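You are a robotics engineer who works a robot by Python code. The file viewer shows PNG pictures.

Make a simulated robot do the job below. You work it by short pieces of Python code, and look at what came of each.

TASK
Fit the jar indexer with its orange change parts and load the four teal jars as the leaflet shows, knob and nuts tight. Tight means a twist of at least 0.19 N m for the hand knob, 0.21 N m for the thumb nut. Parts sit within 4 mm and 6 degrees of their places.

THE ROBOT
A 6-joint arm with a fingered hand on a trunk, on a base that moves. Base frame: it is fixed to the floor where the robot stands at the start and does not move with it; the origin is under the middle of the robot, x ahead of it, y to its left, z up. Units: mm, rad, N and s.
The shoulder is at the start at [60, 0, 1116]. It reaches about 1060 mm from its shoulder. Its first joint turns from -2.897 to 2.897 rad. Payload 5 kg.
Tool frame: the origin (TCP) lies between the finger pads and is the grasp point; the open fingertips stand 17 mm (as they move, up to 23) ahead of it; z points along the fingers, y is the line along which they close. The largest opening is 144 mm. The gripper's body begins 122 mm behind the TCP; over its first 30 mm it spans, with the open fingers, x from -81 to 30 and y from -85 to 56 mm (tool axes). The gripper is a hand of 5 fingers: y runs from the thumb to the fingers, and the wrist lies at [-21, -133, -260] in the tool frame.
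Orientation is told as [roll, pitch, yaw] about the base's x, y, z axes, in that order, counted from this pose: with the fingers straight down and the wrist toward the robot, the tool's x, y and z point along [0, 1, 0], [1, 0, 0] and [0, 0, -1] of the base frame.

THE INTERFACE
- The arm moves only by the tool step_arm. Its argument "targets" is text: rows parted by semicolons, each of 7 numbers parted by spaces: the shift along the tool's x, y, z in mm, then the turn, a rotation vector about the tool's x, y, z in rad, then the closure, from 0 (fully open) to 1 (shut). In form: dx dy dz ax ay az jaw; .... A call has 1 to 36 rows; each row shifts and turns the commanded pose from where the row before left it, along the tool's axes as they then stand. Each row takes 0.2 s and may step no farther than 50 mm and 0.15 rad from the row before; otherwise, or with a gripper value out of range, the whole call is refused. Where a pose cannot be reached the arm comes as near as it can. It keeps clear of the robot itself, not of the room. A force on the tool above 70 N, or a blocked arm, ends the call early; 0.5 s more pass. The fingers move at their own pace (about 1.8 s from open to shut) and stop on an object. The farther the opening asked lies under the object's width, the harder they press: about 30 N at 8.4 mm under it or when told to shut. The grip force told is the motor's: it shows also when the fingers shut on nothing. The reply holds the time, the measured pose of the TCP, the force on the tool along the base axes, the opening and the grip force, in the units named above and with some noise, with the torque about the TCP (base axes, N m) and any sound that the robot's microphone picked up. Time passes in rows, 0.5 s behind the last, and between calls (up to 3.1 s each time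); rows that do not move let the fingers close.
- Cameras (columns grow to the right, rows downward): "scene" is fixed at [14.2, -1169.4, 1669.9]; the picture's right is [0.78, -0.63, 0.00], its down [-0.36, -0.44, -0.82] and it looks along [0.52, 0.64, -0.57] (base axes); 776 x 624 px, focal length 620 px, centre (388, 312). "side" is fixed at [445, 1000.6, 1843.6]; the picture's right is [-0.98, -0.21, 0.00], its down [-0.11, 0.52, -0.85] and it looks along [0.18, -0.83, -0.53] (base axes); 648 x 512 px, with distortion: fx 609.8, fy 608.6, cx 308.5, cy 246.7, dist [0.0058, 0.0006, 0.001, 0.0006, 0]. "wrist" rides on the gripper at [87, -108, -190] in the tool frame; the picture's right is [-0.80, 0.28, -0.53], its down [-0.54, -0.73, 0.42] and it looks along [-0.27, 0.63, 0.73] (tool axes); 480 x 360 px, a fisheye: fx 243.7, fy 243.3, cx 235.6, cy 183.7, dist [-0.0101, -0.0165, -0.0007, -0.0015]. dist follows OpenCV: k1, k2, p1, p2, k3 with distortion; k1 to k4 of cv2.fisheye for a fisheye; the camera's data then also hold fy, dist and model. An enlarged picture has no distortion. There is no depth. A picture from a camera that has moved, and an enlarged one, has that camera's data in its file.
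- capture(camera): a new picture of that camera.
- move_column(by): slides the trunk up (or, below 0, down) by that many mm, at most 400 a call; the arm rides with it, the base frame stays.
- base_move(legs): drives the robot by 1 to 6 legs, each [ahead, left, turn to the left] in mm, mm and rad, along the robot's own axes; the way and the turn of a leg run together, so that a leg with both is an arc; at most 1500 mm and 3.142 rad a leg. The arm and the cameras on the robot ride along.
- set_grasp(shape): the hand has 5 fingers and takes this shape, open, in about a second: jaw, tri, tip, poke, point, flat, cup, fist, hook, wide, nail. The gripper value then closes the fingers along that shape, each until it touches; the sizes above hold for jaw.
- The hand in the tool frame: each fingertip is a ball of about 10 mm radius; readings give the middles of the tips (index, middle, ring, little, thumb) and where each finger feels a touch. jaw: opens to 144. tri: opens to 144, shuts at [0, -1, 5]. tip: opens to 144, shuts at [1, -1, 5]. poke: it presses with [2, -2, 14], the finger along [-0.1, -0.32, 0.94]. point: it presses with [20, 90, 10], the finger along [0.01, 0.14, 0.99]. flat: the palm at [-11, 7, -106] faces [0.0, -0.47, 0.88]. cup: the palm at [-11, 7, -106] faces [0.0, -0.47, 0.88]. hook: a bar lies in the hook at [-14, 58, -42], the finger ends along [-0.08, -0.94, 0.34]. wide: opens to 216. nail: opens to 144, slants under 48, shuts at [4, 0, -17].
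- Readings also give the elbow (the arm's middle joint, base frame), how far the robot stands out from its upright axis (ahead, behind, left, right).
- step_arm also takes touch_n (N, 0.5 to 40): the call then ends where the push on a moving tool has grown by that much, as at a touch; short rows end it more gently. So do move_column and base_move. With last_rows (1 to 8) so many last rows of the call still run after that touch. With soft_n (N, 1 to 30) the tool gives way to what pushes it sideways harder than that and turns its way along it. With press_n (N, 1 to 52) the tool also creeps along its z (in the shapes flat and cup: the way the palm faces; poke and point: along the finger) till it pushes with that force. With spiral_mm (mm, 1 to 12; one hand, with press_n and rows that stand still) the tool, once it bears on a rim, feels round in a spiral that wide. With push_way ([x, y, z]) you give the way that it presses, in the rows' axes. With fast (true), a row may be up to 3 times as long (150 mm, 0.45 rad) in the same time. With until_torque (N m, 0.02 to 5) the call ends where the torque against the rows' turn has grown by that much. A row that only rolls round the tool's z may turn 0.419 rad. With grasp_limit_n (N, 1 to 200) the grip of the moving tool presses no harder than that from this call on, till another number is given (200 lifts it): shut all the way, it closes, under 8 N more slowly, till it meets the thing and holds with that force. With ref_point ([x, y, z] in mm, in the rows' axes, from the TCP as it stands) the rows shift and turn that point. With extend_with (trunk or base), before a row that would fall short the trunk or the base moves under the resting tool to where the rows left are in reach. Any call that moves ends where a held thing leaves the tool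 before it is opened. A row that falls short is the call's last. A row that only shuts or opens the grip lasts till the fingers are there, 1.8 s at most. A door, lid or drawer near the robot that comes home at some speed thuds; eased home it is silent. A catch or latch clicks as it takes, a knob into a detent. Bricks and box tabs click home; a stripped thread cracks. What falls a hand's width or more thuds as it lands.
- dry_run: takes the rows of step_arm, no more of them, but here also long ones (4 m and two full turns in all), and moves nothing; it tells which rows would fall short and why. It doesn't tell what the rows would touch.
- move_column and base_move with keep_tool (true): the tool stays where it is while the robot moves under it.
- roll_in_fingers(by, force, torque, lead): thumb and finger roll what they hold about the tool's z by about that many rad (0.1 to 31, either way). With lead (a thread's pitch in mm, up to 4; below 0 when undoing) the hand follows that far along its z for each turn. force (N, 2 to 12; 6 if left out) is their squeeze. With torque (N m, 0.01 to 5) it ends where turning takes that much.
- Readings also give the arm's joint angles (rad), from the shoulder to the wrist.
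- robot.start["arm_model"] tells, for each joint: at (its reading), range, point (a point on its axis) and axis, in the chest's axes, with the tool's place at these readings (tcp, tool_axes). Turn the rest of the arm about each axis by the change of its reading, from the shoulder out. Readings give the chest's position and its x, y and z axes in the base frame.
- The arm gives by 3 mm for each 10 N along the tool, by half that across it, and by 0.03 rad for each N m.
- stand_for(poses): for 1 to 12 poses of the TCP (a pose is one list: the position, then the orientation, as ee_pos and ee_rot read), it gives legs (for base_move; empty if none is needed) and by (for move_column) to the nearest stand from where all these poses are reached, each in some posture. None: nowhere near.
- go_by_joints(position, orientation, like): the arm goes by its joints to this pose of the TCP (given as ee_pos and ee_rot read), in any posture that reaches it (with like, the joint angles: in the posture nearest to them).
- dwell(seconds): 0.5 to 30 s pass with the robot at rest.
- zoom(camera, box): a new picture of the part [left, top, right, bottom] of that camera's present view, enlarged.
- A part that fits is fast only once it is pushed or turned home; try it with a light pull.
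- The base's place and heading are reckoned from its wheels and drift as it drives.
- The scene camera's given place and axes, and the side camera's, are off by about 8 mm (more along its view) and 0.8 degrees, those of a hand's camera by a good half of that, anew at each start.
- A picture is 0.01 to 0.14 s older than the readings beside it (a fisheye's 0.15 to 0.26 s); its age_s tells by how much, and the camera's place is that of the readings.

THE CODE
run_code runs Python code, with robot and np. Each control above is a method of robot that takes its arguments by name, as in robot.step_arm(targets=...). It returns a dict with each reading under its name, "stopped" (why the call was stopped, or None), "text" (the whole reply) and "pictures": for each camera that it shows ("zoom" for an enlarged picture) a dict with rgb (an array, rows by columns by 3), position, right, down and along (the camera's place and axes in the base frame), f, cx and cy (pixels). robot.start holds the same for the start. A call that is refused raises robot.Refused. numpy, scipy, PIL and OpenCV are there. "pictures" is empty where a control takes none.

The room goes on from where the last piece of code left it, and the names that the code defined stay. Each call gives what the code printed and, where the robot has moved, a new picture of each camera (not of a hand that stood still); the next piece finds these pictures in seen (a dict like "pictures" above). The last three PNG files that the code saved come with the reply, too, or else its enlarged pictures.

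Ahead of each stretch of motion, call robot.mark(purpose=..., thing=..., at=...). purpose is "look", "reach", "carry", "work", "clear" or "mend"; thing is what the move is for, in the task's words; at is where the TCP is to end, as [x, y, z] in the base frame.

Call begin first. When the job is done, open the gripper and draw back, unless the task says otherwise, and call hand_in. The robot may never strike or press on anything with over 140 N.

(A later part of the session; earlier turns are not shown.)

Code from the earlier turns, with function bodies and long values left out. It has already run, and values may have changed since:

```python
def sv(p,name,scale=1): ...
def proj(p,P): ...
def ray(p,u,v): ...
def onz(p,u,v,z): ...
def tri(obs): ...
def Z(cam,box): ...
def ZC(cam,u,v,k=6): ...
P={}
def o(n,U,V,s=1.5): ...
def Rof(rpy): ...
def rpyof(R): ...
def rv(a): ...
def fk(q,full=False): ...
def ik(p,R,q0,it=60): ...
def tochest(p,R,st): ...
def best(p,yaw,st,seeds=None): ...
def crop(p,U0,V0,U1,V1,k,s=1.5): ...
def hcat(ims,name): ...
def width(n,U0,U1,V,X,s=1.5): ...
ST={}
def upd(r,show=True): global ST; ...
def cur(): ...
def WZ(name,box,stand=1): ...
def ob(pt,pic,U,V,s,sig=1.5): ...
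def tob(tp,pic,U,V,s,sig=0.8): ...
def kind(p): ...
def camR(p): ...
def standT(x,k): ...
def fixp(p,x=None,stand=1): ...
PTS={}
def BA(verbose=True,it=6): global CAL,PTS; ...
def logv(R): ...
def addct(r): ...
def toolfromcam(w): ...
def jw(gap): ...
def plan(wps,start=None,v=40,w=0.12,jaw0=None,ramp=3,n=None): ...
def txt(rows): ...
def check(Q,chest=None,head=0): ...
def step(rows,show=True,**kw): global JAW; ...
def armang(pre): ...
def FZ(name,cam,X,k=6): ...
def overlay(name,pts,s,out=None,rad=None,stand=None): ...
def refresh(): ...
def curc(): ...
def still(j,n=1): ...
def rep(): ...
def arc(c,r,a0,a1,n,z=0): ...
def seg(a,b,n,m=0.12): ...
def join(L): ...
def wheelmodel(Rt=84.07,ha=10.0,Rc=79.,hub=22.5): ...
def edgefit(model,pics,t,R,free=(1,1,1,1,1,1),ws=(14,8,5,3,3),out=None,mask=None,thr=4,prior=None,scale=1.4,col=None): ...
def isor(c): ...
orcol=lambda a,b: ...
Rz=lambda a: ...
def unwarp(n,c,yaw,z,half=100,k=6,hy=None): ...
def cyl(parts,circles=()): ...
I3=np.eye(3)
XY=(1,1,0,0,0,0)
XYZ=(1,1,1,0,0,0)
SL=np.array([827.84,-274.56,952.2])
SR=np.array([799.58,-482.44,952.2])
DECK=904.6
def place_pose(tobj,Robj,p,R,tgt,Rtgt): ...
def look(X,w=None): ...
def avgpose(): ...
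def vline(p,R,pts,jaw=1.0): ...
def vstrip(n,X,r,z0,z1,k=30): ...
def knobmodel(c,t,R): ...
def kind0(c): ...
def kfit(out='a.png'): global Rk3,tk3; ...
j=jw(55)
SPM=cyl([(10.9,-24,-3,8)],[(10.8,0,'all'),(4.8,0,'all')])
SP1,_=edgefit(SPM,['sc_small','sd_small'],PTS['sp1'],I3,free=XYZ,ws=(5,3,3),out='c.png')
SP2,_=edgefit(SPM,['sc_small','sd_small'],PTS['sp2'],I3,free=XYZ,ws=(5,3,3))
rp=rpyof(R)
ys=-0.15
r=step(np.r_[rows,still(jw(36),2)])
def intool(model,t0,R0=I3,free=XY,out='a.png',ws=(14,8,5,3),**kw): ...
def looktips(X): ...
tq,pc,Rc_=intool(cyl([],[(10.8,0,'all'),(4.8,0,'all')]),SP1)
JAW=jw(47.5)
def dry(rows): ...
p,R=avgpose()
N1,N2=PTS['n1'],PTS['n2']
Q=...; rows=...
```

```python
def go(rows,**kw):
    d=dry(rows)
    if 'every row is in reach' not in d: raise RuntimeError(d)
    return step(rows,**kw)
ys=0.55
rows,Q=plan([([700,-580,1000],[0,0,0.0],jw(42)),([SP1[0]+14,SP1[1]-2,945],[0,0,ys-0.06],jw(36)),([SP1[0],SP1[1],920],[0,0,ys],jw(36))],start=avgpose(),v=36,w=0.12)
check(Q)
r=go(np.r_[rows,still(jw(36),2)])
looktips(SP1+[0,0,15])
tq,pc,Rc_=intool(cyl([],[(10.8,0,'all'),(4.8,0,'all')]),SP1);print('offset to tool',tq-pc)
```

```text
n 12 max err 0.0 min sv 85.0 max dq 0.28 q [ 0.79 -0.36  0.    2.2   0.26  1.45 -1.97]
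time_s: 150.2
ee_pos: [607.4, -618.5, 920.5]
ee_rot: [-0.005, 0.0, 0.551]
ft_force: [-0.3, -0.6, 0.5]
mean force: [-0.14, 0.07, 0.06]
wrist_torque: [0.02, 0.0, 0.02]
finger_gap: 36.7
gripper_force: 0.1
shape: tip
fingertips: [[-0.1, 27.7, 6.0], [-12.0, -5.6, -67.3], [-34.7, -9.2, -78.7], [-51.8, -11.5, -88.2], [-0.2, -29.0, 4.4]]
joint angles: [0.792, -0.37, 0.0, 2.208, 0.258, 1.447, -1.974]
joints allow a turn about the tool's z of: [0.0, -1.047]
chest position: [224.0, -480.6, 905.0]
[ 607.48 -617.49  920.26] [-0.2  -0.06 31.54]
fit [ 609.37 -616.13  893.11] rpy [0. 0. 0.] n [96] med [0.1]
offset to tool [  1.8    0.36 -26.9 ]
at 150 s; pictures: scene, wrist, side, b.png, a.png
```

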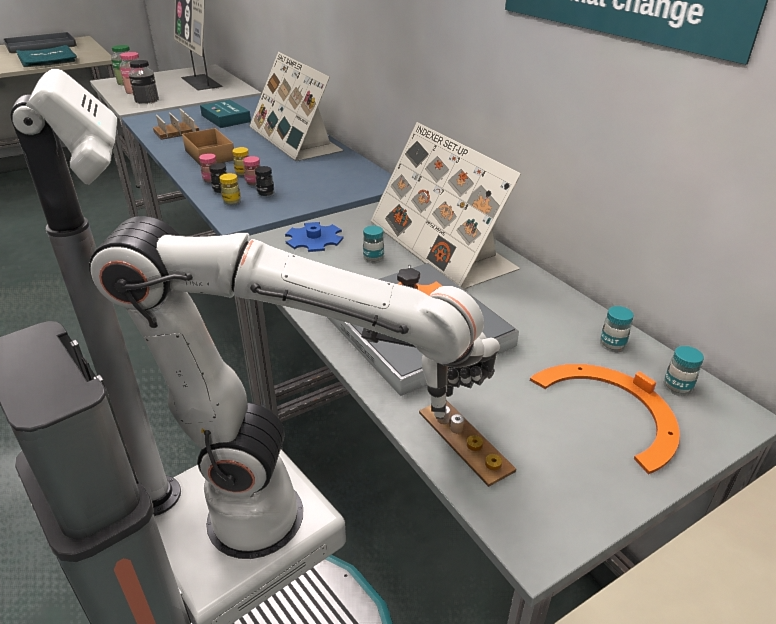

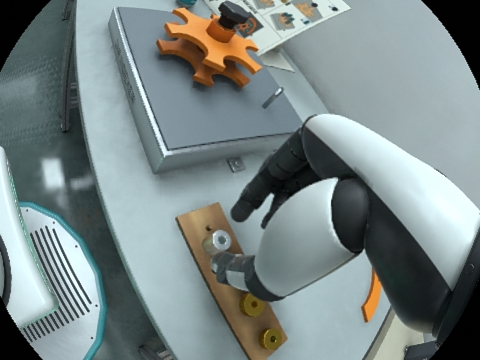

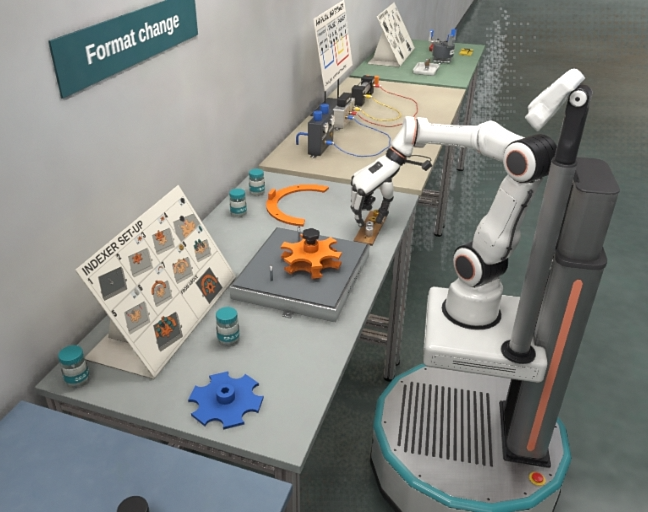

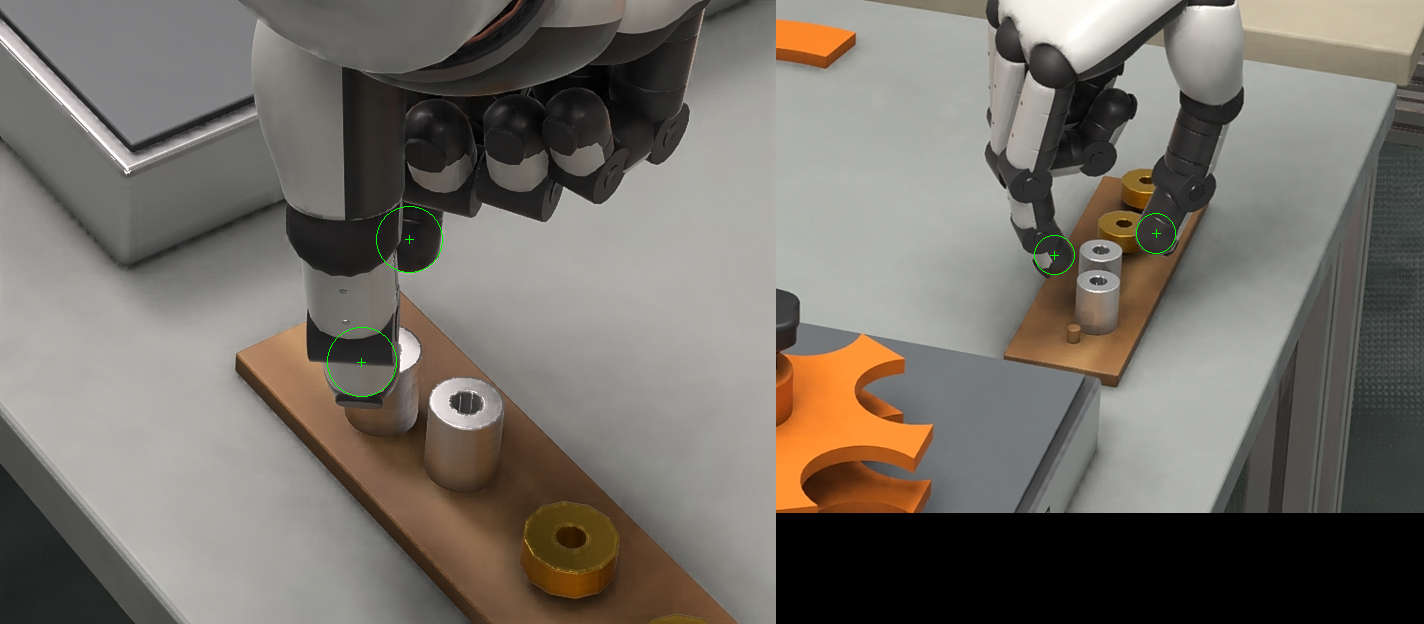

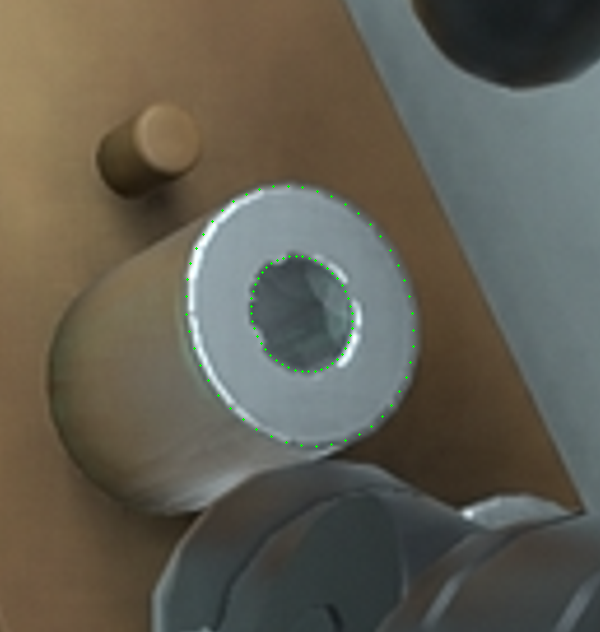

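```python
p,R=avgpose()
g=p+[2.3,0.7,0];g[2]=890.5
rows,Q=plan([(g+[0,0,14],[0,0,ys],jw(35)),(g,[0,0,ys],jw(32))],start=(p,R),v=14,ramp=2)
r=go(np.r_[rows,still(jw(32),1),still(1.0)],grasp_limit_n=10)
look(SP1);p,R=avgpose();print(p)
ts,Rs=edgefit(SPM,['t1','t2'],SP1,I3,free=XYZ,ws=(6,4,3),out='a.png');sv(P['t3'],'b.png',2)
```

```text
time_s: 152.9
ee_pos: [610.1, -618.4, 891.3]
ee_rot: [0.005, 0.003, 0.55]
ft_force: [0.3, 0.1, -0.3]
mean force: [-0.18, 0.23, -0.12]
wrist_torque: [0.01, 0.0, 0.0]
finger_gap: 18.1
gripper_force: 10.2
shape: tip
fingertips: [[0.3, 16.7, 6.0], [-12.1, -3.6, -74.8], [-35.5, -9.9, -86.9], [-51.0, -10.0, -94.5], [-0.9, -21.3, 4.1]]
touch: [[0.2, 9.7, 5.8], -, -, -, [2.0, -12.1, 4.0]]
joint angles: [0.785, -0.34, 0.0, 2.255, 0.302, 1.372, -1.988]
joints allow a turn about the tool's z of: [0.175, -1.047]
chest position: [224.0, -480.6, 905.0]
[ 610.11 -617.97  890.65]
fit [ 608.17 -616.76  893.91] rpy [0. 0. 0.] n [40, 108] med [0.38, 0.27]
at 153 s; pictures: scene, wrist, side, a.png, b.png
```

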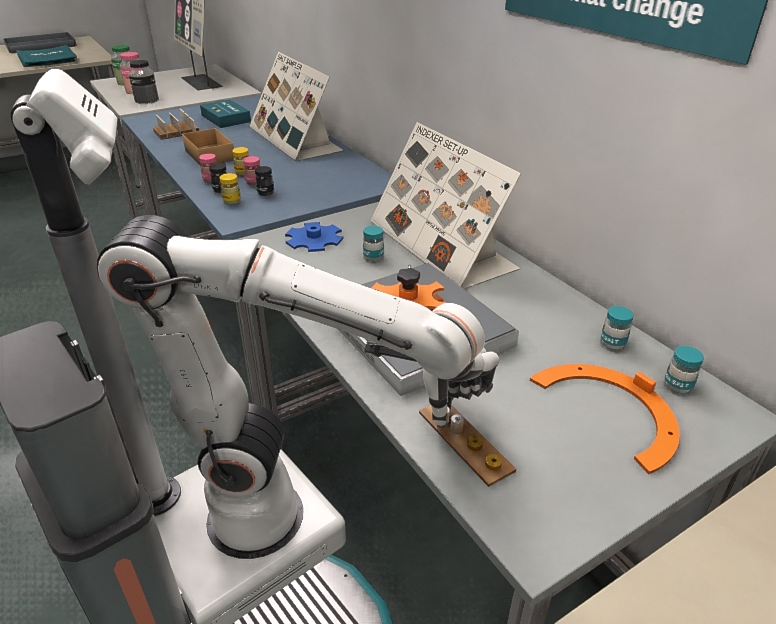

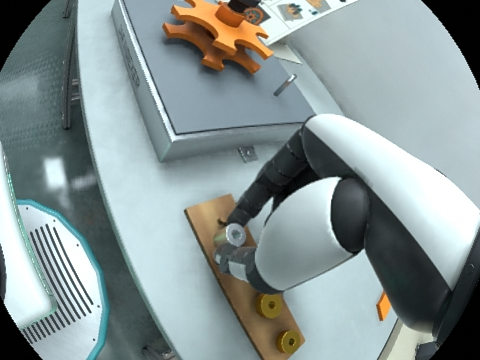

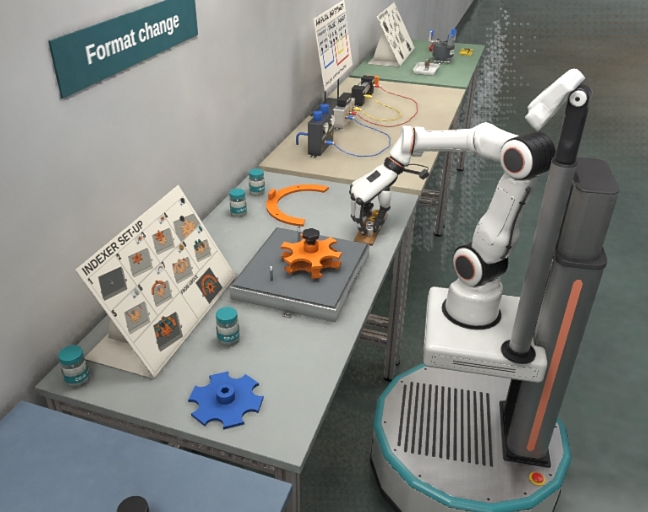

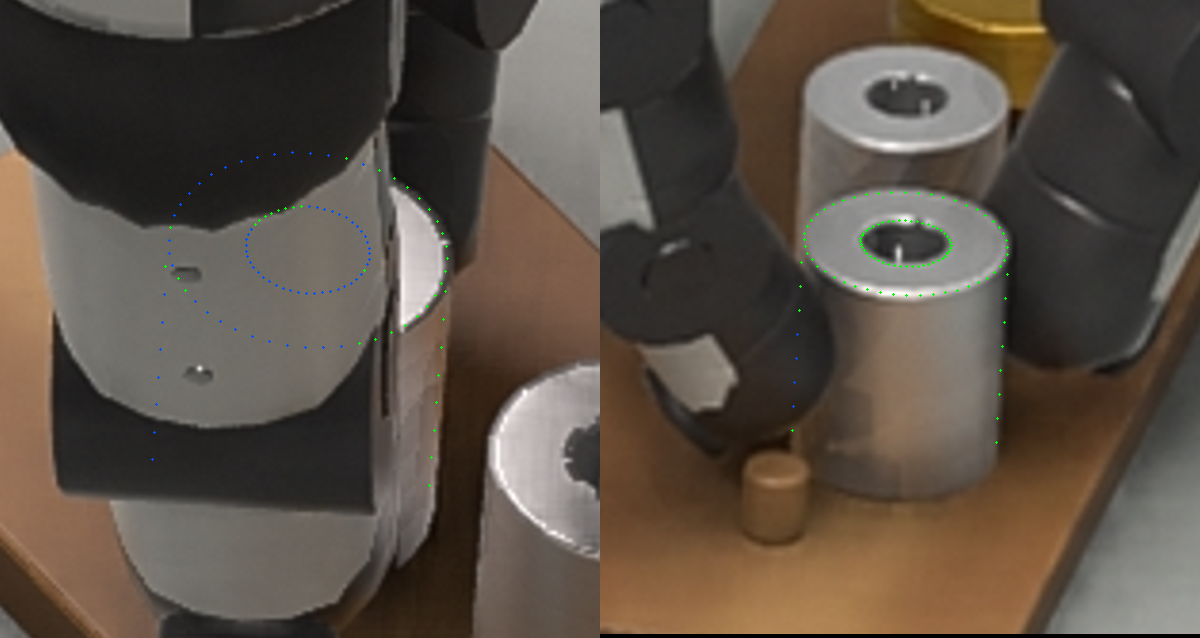

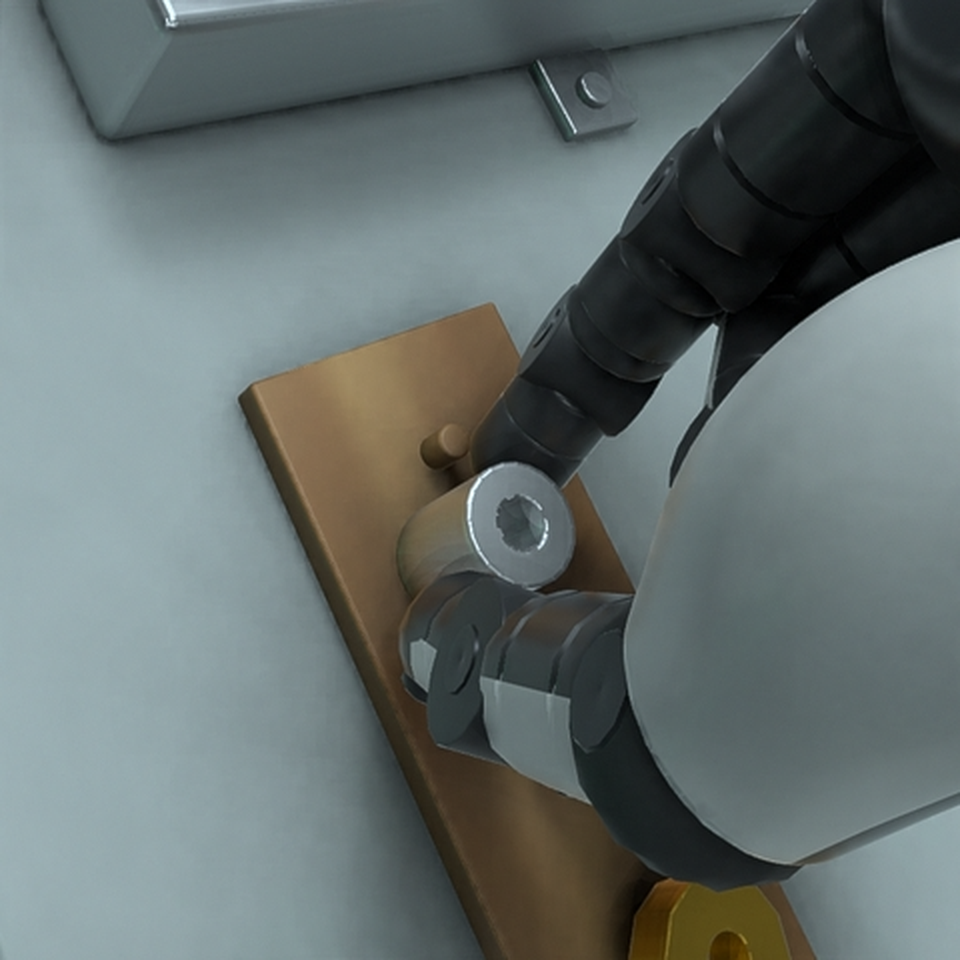

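```python
p,R=avgpose();inT=np.array([0.5,-1.6,-2.7])
yL=-0.3;Rt=Rof([0,0,yL]);pt=np.array([SL[0],SL[1],952.2+6+26.5])-Rt@inT
rows,Q=plan([(p+[2,0,35],[0,0,ys],1),([700,-560,1010],[0,0,0.35],1),([795,-400,1045],[0,0,0.0],1),(pt+[-2,-12,22],[0,0,yL+0.04],1),(pt,[0,0,yL],1)],start=(p,R),v=38,w=0.11)
check(Q)
robot.mark(purpose='carry',thing='first spacer',at=[float(pt[0]),float(pt[1]),928])
r=go(np.r_[rows,still(1,2)]);p,R=avgpose();print(p,np.degrees(rpyof(R)))
SPM2=cyl([(10.9,-25,-3,10)],[(10.8,0,'all'),(4.8,0,'all'),(10.8,-26.4,'near')])
look(SL+[0,0,15])
ts,Rs=edgefit(SPM2,['t1','t2'],p+R@inT,I3,free=(1,1,1,1,1,0),ws=(10,6,4,3,3),out='a.png');sv(P['t3'],'b.png',2)
print('bottom',ts+Rs@[0,0,-26.4]-SL)
```

```text
n 16 max err 0.0 min sv 100.0 max dq 0.23 q [-0.5   0.05  0.    1.65 -0.86  1.2   0.65]
time_s: 157.0
ee_pos: [829.4, -274.2, 980.6]
ee_rot: [-0.001, 0.002, -0.3]
ft_force: [0.0, 0.5, 1.0]
mean force: [-0.2, 0.09, -0.16]
wrist_torque: [0.0, -0.01, -0.02]
finger_gap: 18.3
gripper_force: 10.0
shape: tip
fingertips: [[0.3, 16.7, 6.0], [-12.8, -2.3, -83.1], [-35.5, -5.4, -93.5], [-52.0, -7.9, -99.7], [0.8, -19.5, 4.2]]
touch: [[-0.8, 9.9, 5.2], -, -, -, [2.3, -11.7, 3.8]]
joint angles: [-0.503, 0.054, 0.0, 1.651, -0.862, 1.204, 0.654]
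joints allow a turn about the tool's z of: [1.396, -2.443]
chest position: [224.6, -479.8, 905.0]
[ 829.17 -273.41  980.85] [ -0.13   0.04 -17.16]
fit [ 828.49 -271.84  984.67] rpy [-0.15  1.21  0.  ] n [132, 120] med [0.19, 0.12]
bottom [0.09 2.65 6.08]
at 157 s; pictures: scene, wrist, side, a.png, b.png
```

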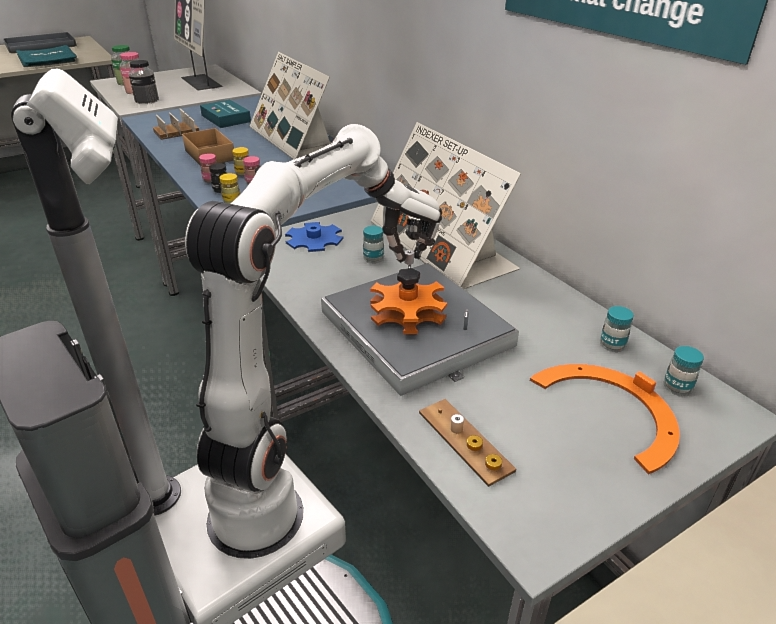

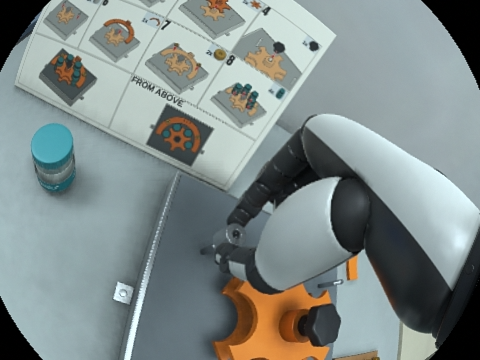

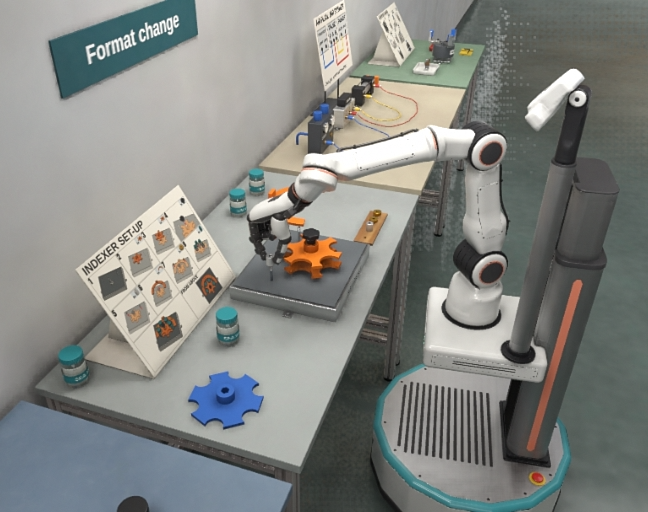

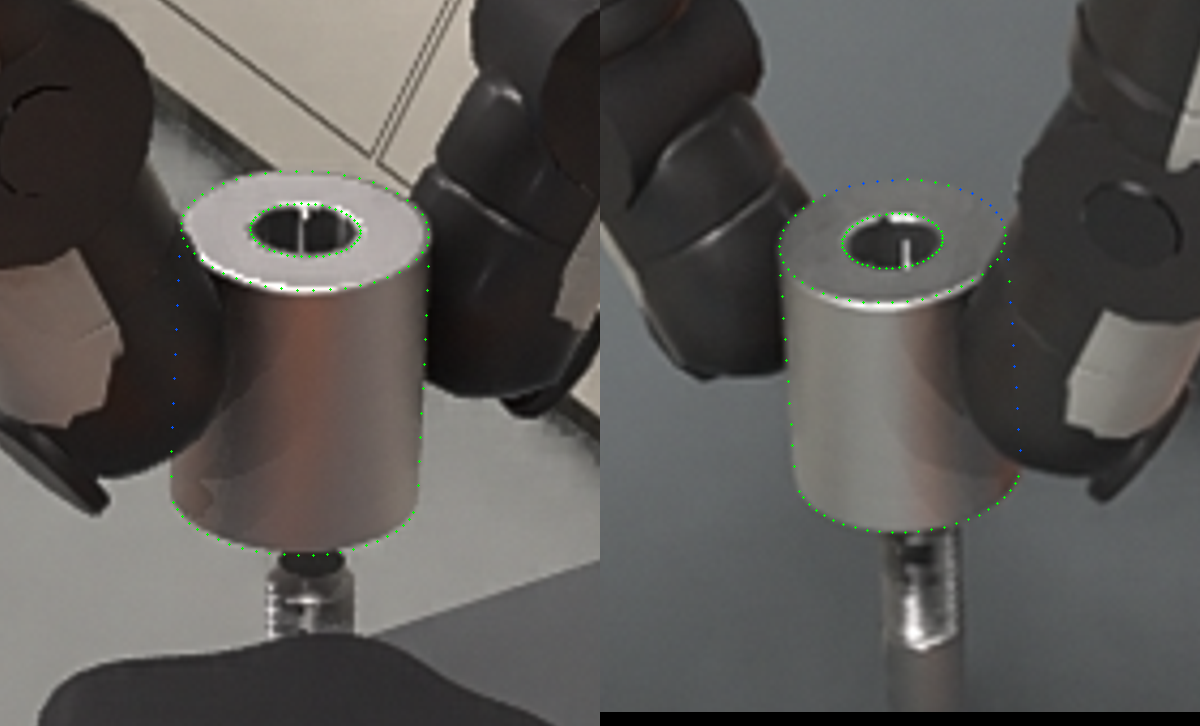

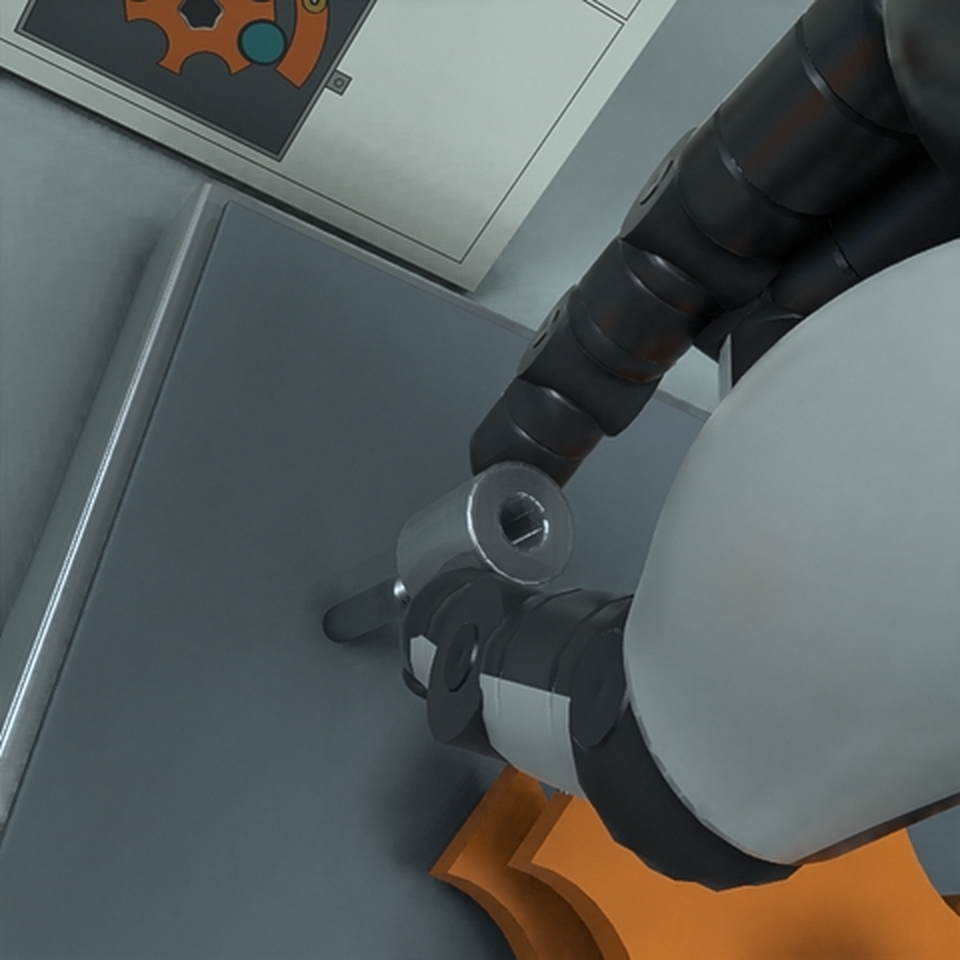

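```python
def slide(p,R,d,total,first=3,stepmm=5,jaw=1.0):
    p1=p+np.array([d[0],d[1],0])-[0,0,first*0.5]
    zs=np.linspace(first,total,int(np.ceil((total-first)/stepmm))+1)
    pts=[(p1,R)]+[(p1+[0,0,first*0.5-z],R) for z in zs]
    return vline(p,R,pts,jaw)
m=ts+Rs@[0,0,-20]
r=go(slide(p,R,SL-m,ts[2]-26.4-DECK+1.5),touch_n=4)
p,R=avgpose();print(p)
look(SL-[0,0,15])
ts,Rs=edgefit(SPM2,['t2'],[SL[0],SL[1],p[2]+3.5],I3,free=(0,0,1,0,0,0),ws=(10,6,4,3,3),out='a.png');sv(P['t3'],'b.png',2);sv(P['t2'],'c.png',1.3)
```

```text
time_s: 160.0
ee_pos: [830.1, -276.6, 925.9]
ee_rot: [-0.001, 0.002, -0.298]
ft_force: [-0.3, -0.1, 0.3]
wrist_torque: [0.01, -0.02, 0.01]
finger_gap: 18.4
gripper_force: 9.8
shape: tip
fingertips: [[1.6, 16.5, 5.8], [-12.8, -2.3, -83.1], [-35.5, -5.4, -93.5], [-52.0, -7.9, -99.7], [0.8, -19.5, 4.2]]
touch: [[-0.1, 9.7, 4.9], -, -, -, [1.8, -11.9, 3.9]]
joint angles: [-0.497, 0.065, 0.0, 1.77, -0.864, 1.065, 0.775]
joints allow a turn about the tool's z of: [1.571, -2.618]
chest position: [224.5, -479.8, 905.0]
[ 829.98 -276.3   926.08]
fit [ 827.84 -274.56  931.13] rpy [0. 0. 0.] n [120] med [0.33]
at 160 s; pictures: scene, wrist, side, a.png, b.png, c.png
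```

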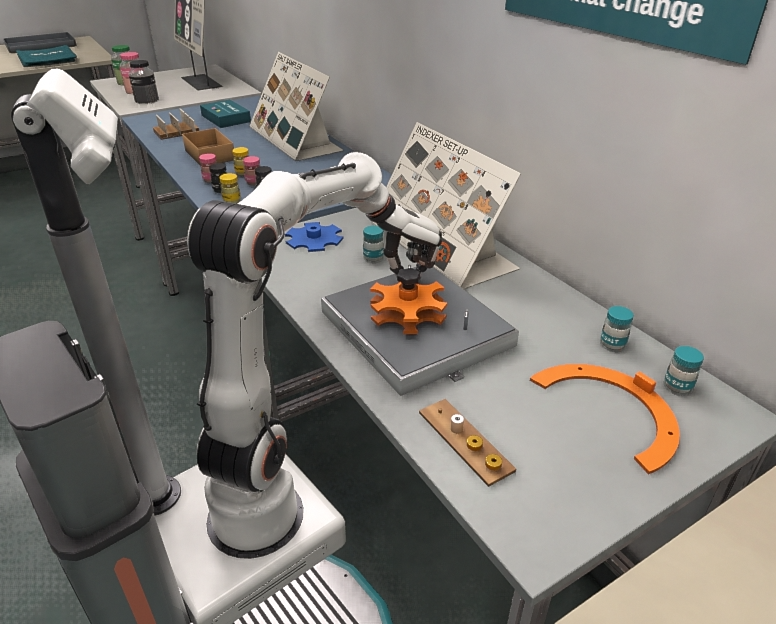

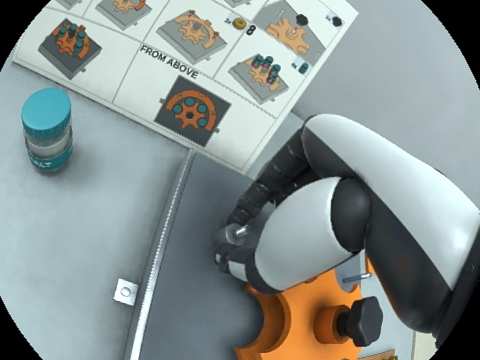

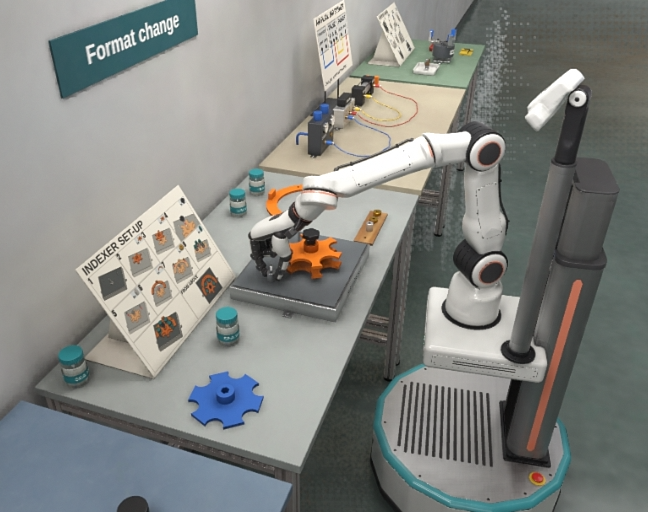

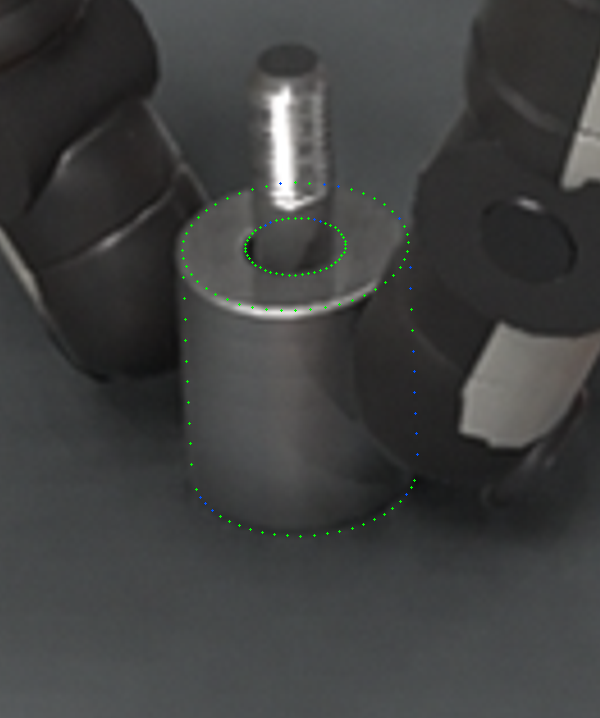

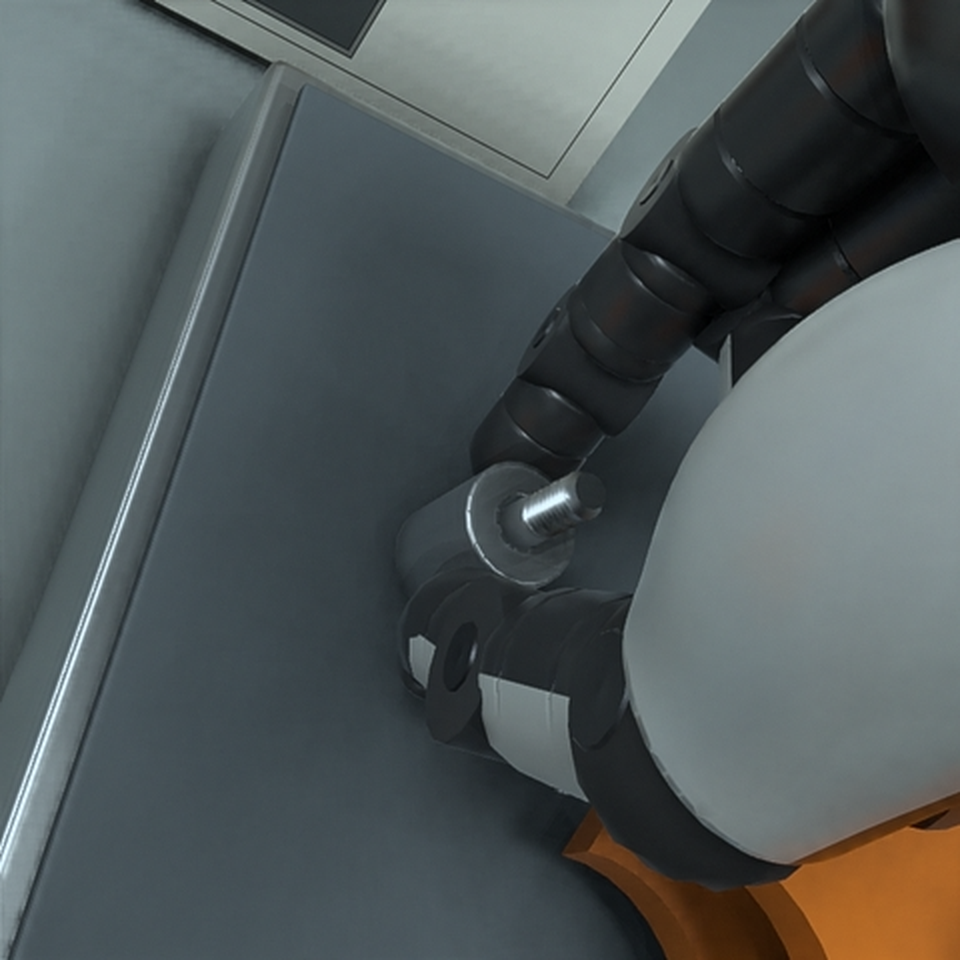

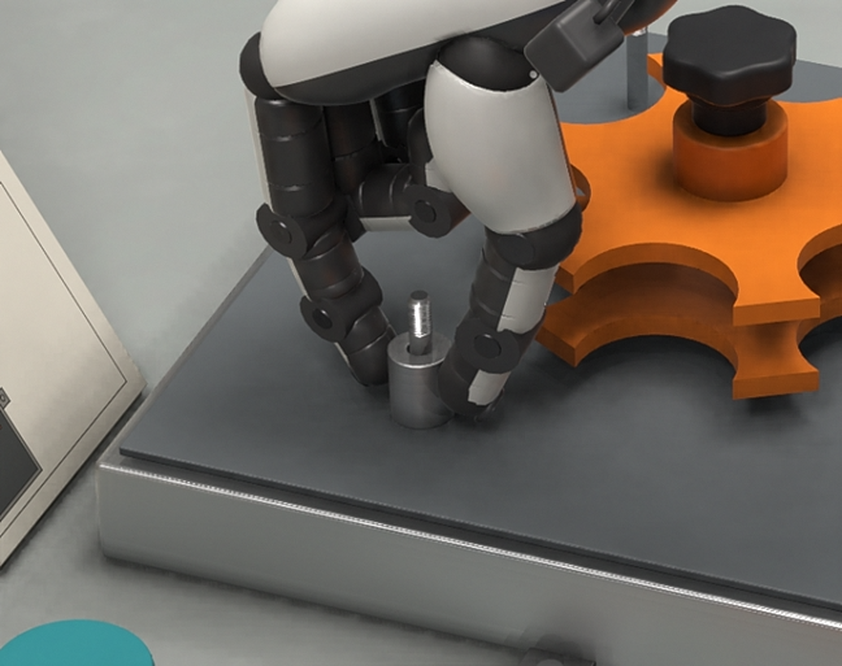

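```python
p,R=avgpose();rp=rpyof(R)
robot.mark(purpose='clear',thing='first spacer',at=[830,-276,976])
rows,Q=plan([(p+[0,0,50],[0,0,rp[2]],jw(34))],start=(p,R),jaw0=jw(34),v=26,ramp=2)
r=go(np.r_[still(jw(34)),rows],show=False);print(r['stopped'],r['ee_pos'],r['finger_gap'])
ys=0.45
robot.mark(purpose='reach',thing='second spacer',at=[float(SP2[0]),float(SP2[1]),891])
rows,Q=plan([([822,-305,1022],[0,0,-0.24],jw(35)),([795,-400,1038],[0,0,-0.05],jw(36)),([700,-575,1000],[0,0,0.3],jw(36)),([SP2[0]+8,SP2[1]+4,942],[0,0,ys],jw(36)),([SP2[0],SP2[1],920],[0,0,ys],jw(36))],start=avgpose(),v=40,w=0.12)
check(Q)
r=go(np.r_[rows,still(jw(36),2)])
looktips(SP2+[0,0,15])
tq,pc,Rc_=intool(cyl([],[(10.8,0,'all'),(4.8,0,'all')]),SP2);print('offset to tool',tq-pc, SP2-avgpose()[0])
```

```text
None [829.6, -277.4, 976.4] 35.0
n 15 max err 0.0 min sv 97.0 max dq 0.25 q [ 0.85 -0.33  0.    2.17  0.27  1.41 -1.93]
time_s: 165.4
ee_pos: [610.5, -648.3, 919.2]
ee_rot: [-0.001, -0.002, 0.45]
ft_force: [-0.3, -0.1, 0.2]
mean force: [-0.2, -0.24, -0.7]
wrist_torque: [0.0, 0.03, -0.01]
finger_gap: 35.2
gripper_force: 0.0
shape: tip
fingertips: [[0.9, 28.3, 6.4], [-12.9, -6.0, -67.0], [-36.5, -9.9, -77.9], [-50.3, -11.9, -86.9], [-0.2, -28.9, 4.1]]
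joint angles: [0.852, -0.332, 0.0, 2.18, 0.276, 1.407, -1.932]
joints allow a turn about the tool's z of: [0.175, -1.047]
chest position: [224.0, -480.6, 905.0]
[ 610.28 -648.93  919.36] [-0.04 -0.16 25.8 ]
fit [ 612.81 -649.09  893.08] rpy [0. 0. 0.] n [96] med [0.1]
offset to tool [  2.74   0.48 -26.45] [  1.59   0.41 -26.28]
at 165 s; pictures: scene, wrist, side, b.png, a.png
```

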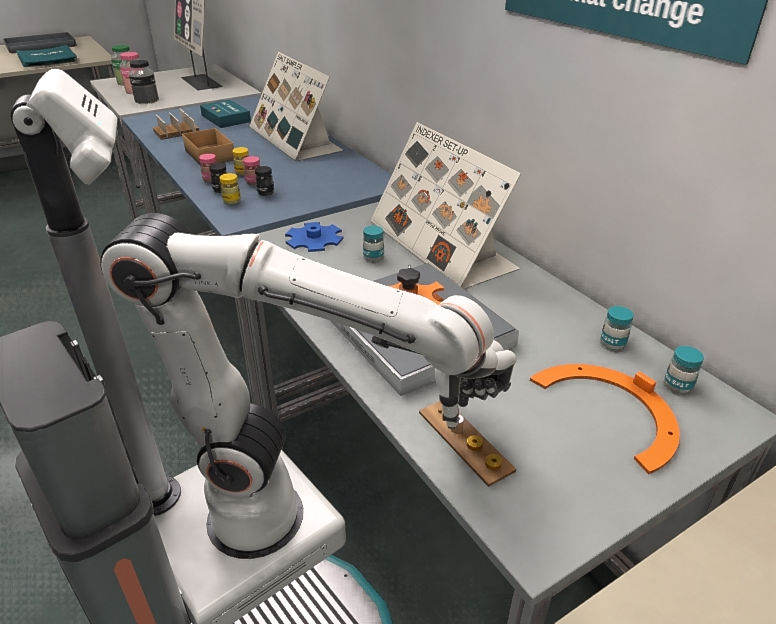

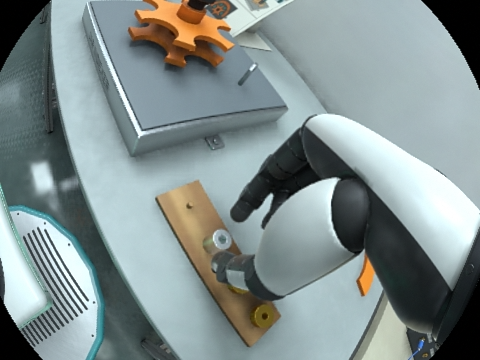

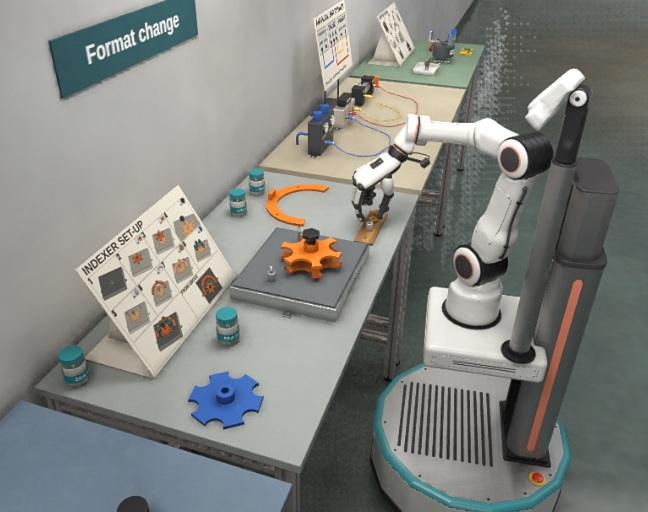

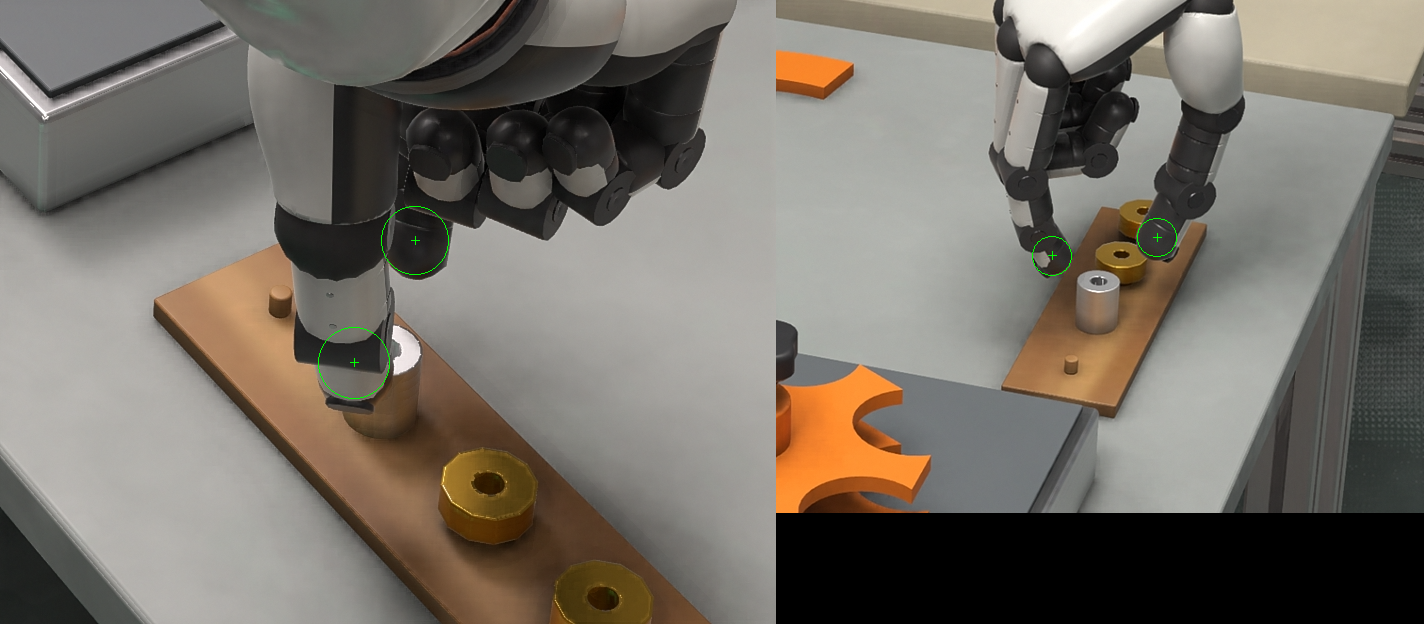

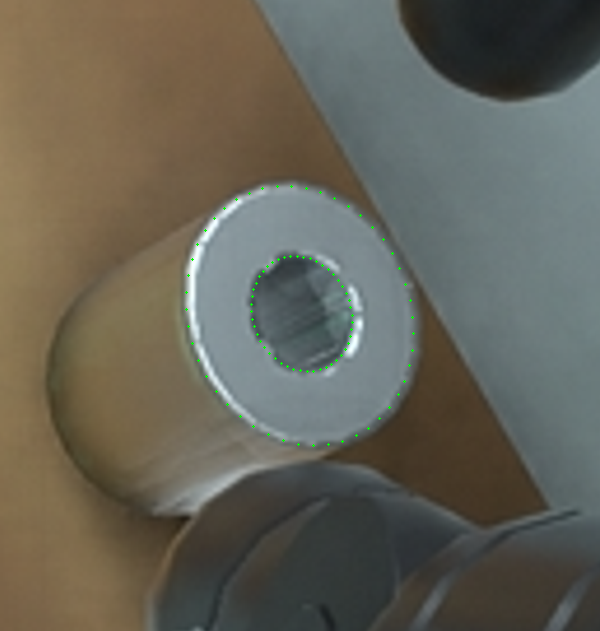

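```python
p,R=avgpose()
g=p+[3.2,0.9,0];g[2]=891.0
rows,Q=plan([(g+[0,0,14],[0,0,ys],jw(35)),(g,[0,0,ys],jw(32))],start=(p,R),v=14,ramp=2)
r=go(np.r_[rows,still(jw(32),1),still(1.0)],grasp_limit_n=10)
assert 15<r['finger_gap']<23
p,R=avgpose();inT=np.array([1.2,-1.6,-3.2])
yR=0.05;Rt=Rof([0,0,yR]);pt=np.array([SR[0],SR[1],952.2+6+26.5])-Rt@inT
robot.mark(purpose='carry',thing='second spacer',at=[float(pt[0]),float(pt[1]),927])
up=vline(p,R,[(p+[0,0,z],R) for z in (3,9,19)])
rows,Q=plan([(p+[2,0,42],[0,0,ys],1),([715,-575,985],[0,0,0.27],1),(pt+[-8,-8,16],[0,0,yR+0.02],1),(pt,[0,0,yR],1)],start=(p+[0,0,19],R),v=34,w=0.11)
check(Q)
r=go(np.r_[up,rows,still(1,2)]);p,R=avgpose();print(p,np.degrees(rpyof(R)))
look(SR+[0,0,15])
ts,Rs=edgefit(SPM2,['t1','t2'],p+R@inT,I3,free=(1,1,1,1,1,0),ws=(10,6,4,3,3),out='a.png');sv(P['t3'],'b.png',2)
print('bottom',ts+Rs@[0,0,-26.4]-SR)
```

```text
time_s: 168.0
ee_pos: [613.8, -649.8, 890.8]
ee_rot: [-0.001, 0.0, 0.45]
ft_force: [0.2, -0.6, 0.5]
mean force: [-0.07, -0.02, -0.1]
wrist_torque: [-0.01, 0.02, 0.0]
finger_gap: 17.1
gripper_force: 9.4
shape: tip
fingertips: [[1.0, 16.4, 6.1], [-12.0, -5.6, -74.3], [-34.2, -10.1, -85.0], [-51.3, -11.1, -94.3], [-0.9, -20.1, 4.0]]
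touch: [[0.9, 8.6, 6.2], -, -, -, [-0.3, -10.5, 3.7]]
joint angles: [0.84, -0.309, 0.0, 2.232, 0.323, 1.326, -1.944]
joints allow a turn about the tool's z of: [0.175, -1.047]
chest position: [224.0, -480.6, 905.0]
n 11 max err 0.0 min sv 91.0 max dq 0.21 q [ 0.08 -0.18  0.    1.89 -0.13  0.92 -0.43]
time_s: 171.4
ee_pos: [802.6, -483.6, 981.9]
ee_rot: [0.004, 0.006, 0.048]
ft_force: [0.5, 0.8, 0.3]
mean force: [-0.49, 0.11, -0.34]
wrist_torque: [0.0, -0.02, 0.01]
finger_gap: 16.5
gripper_force: 9.8
shape: tip
fingertips: [[1.0, 16.4, 6.1], [-12.0, -2.8, -82.6], [-35.9, -6.7, -93.1], [-52.3, -7.9, -100.6], [0.7, -20.1, 3.7]]
touch: [[1.7, 10.3, 5.9], -, -, -, [0.5, -11.1, 3.7]]
joint angles: [0.082, -0.175, 0.0, 1.885, -0.133, 0.93, -0.428]
joints allow a turn about the tool's z of: [2.269, -1.92]
chest position: [224.4, -480.3, 905.0]
[ 802.37 -483.41  981.94] [0.25 0.31 2.78]
fit [ 802.05 -482.34  985.15] rpy [-1.45  1.91 -0.02] n [119, 137] med [0.18, 0.29]
bottom [ 1.59 -0.57  6.57]
at 171 s; pictures: scene, wrist, side, a.png, b.png
```

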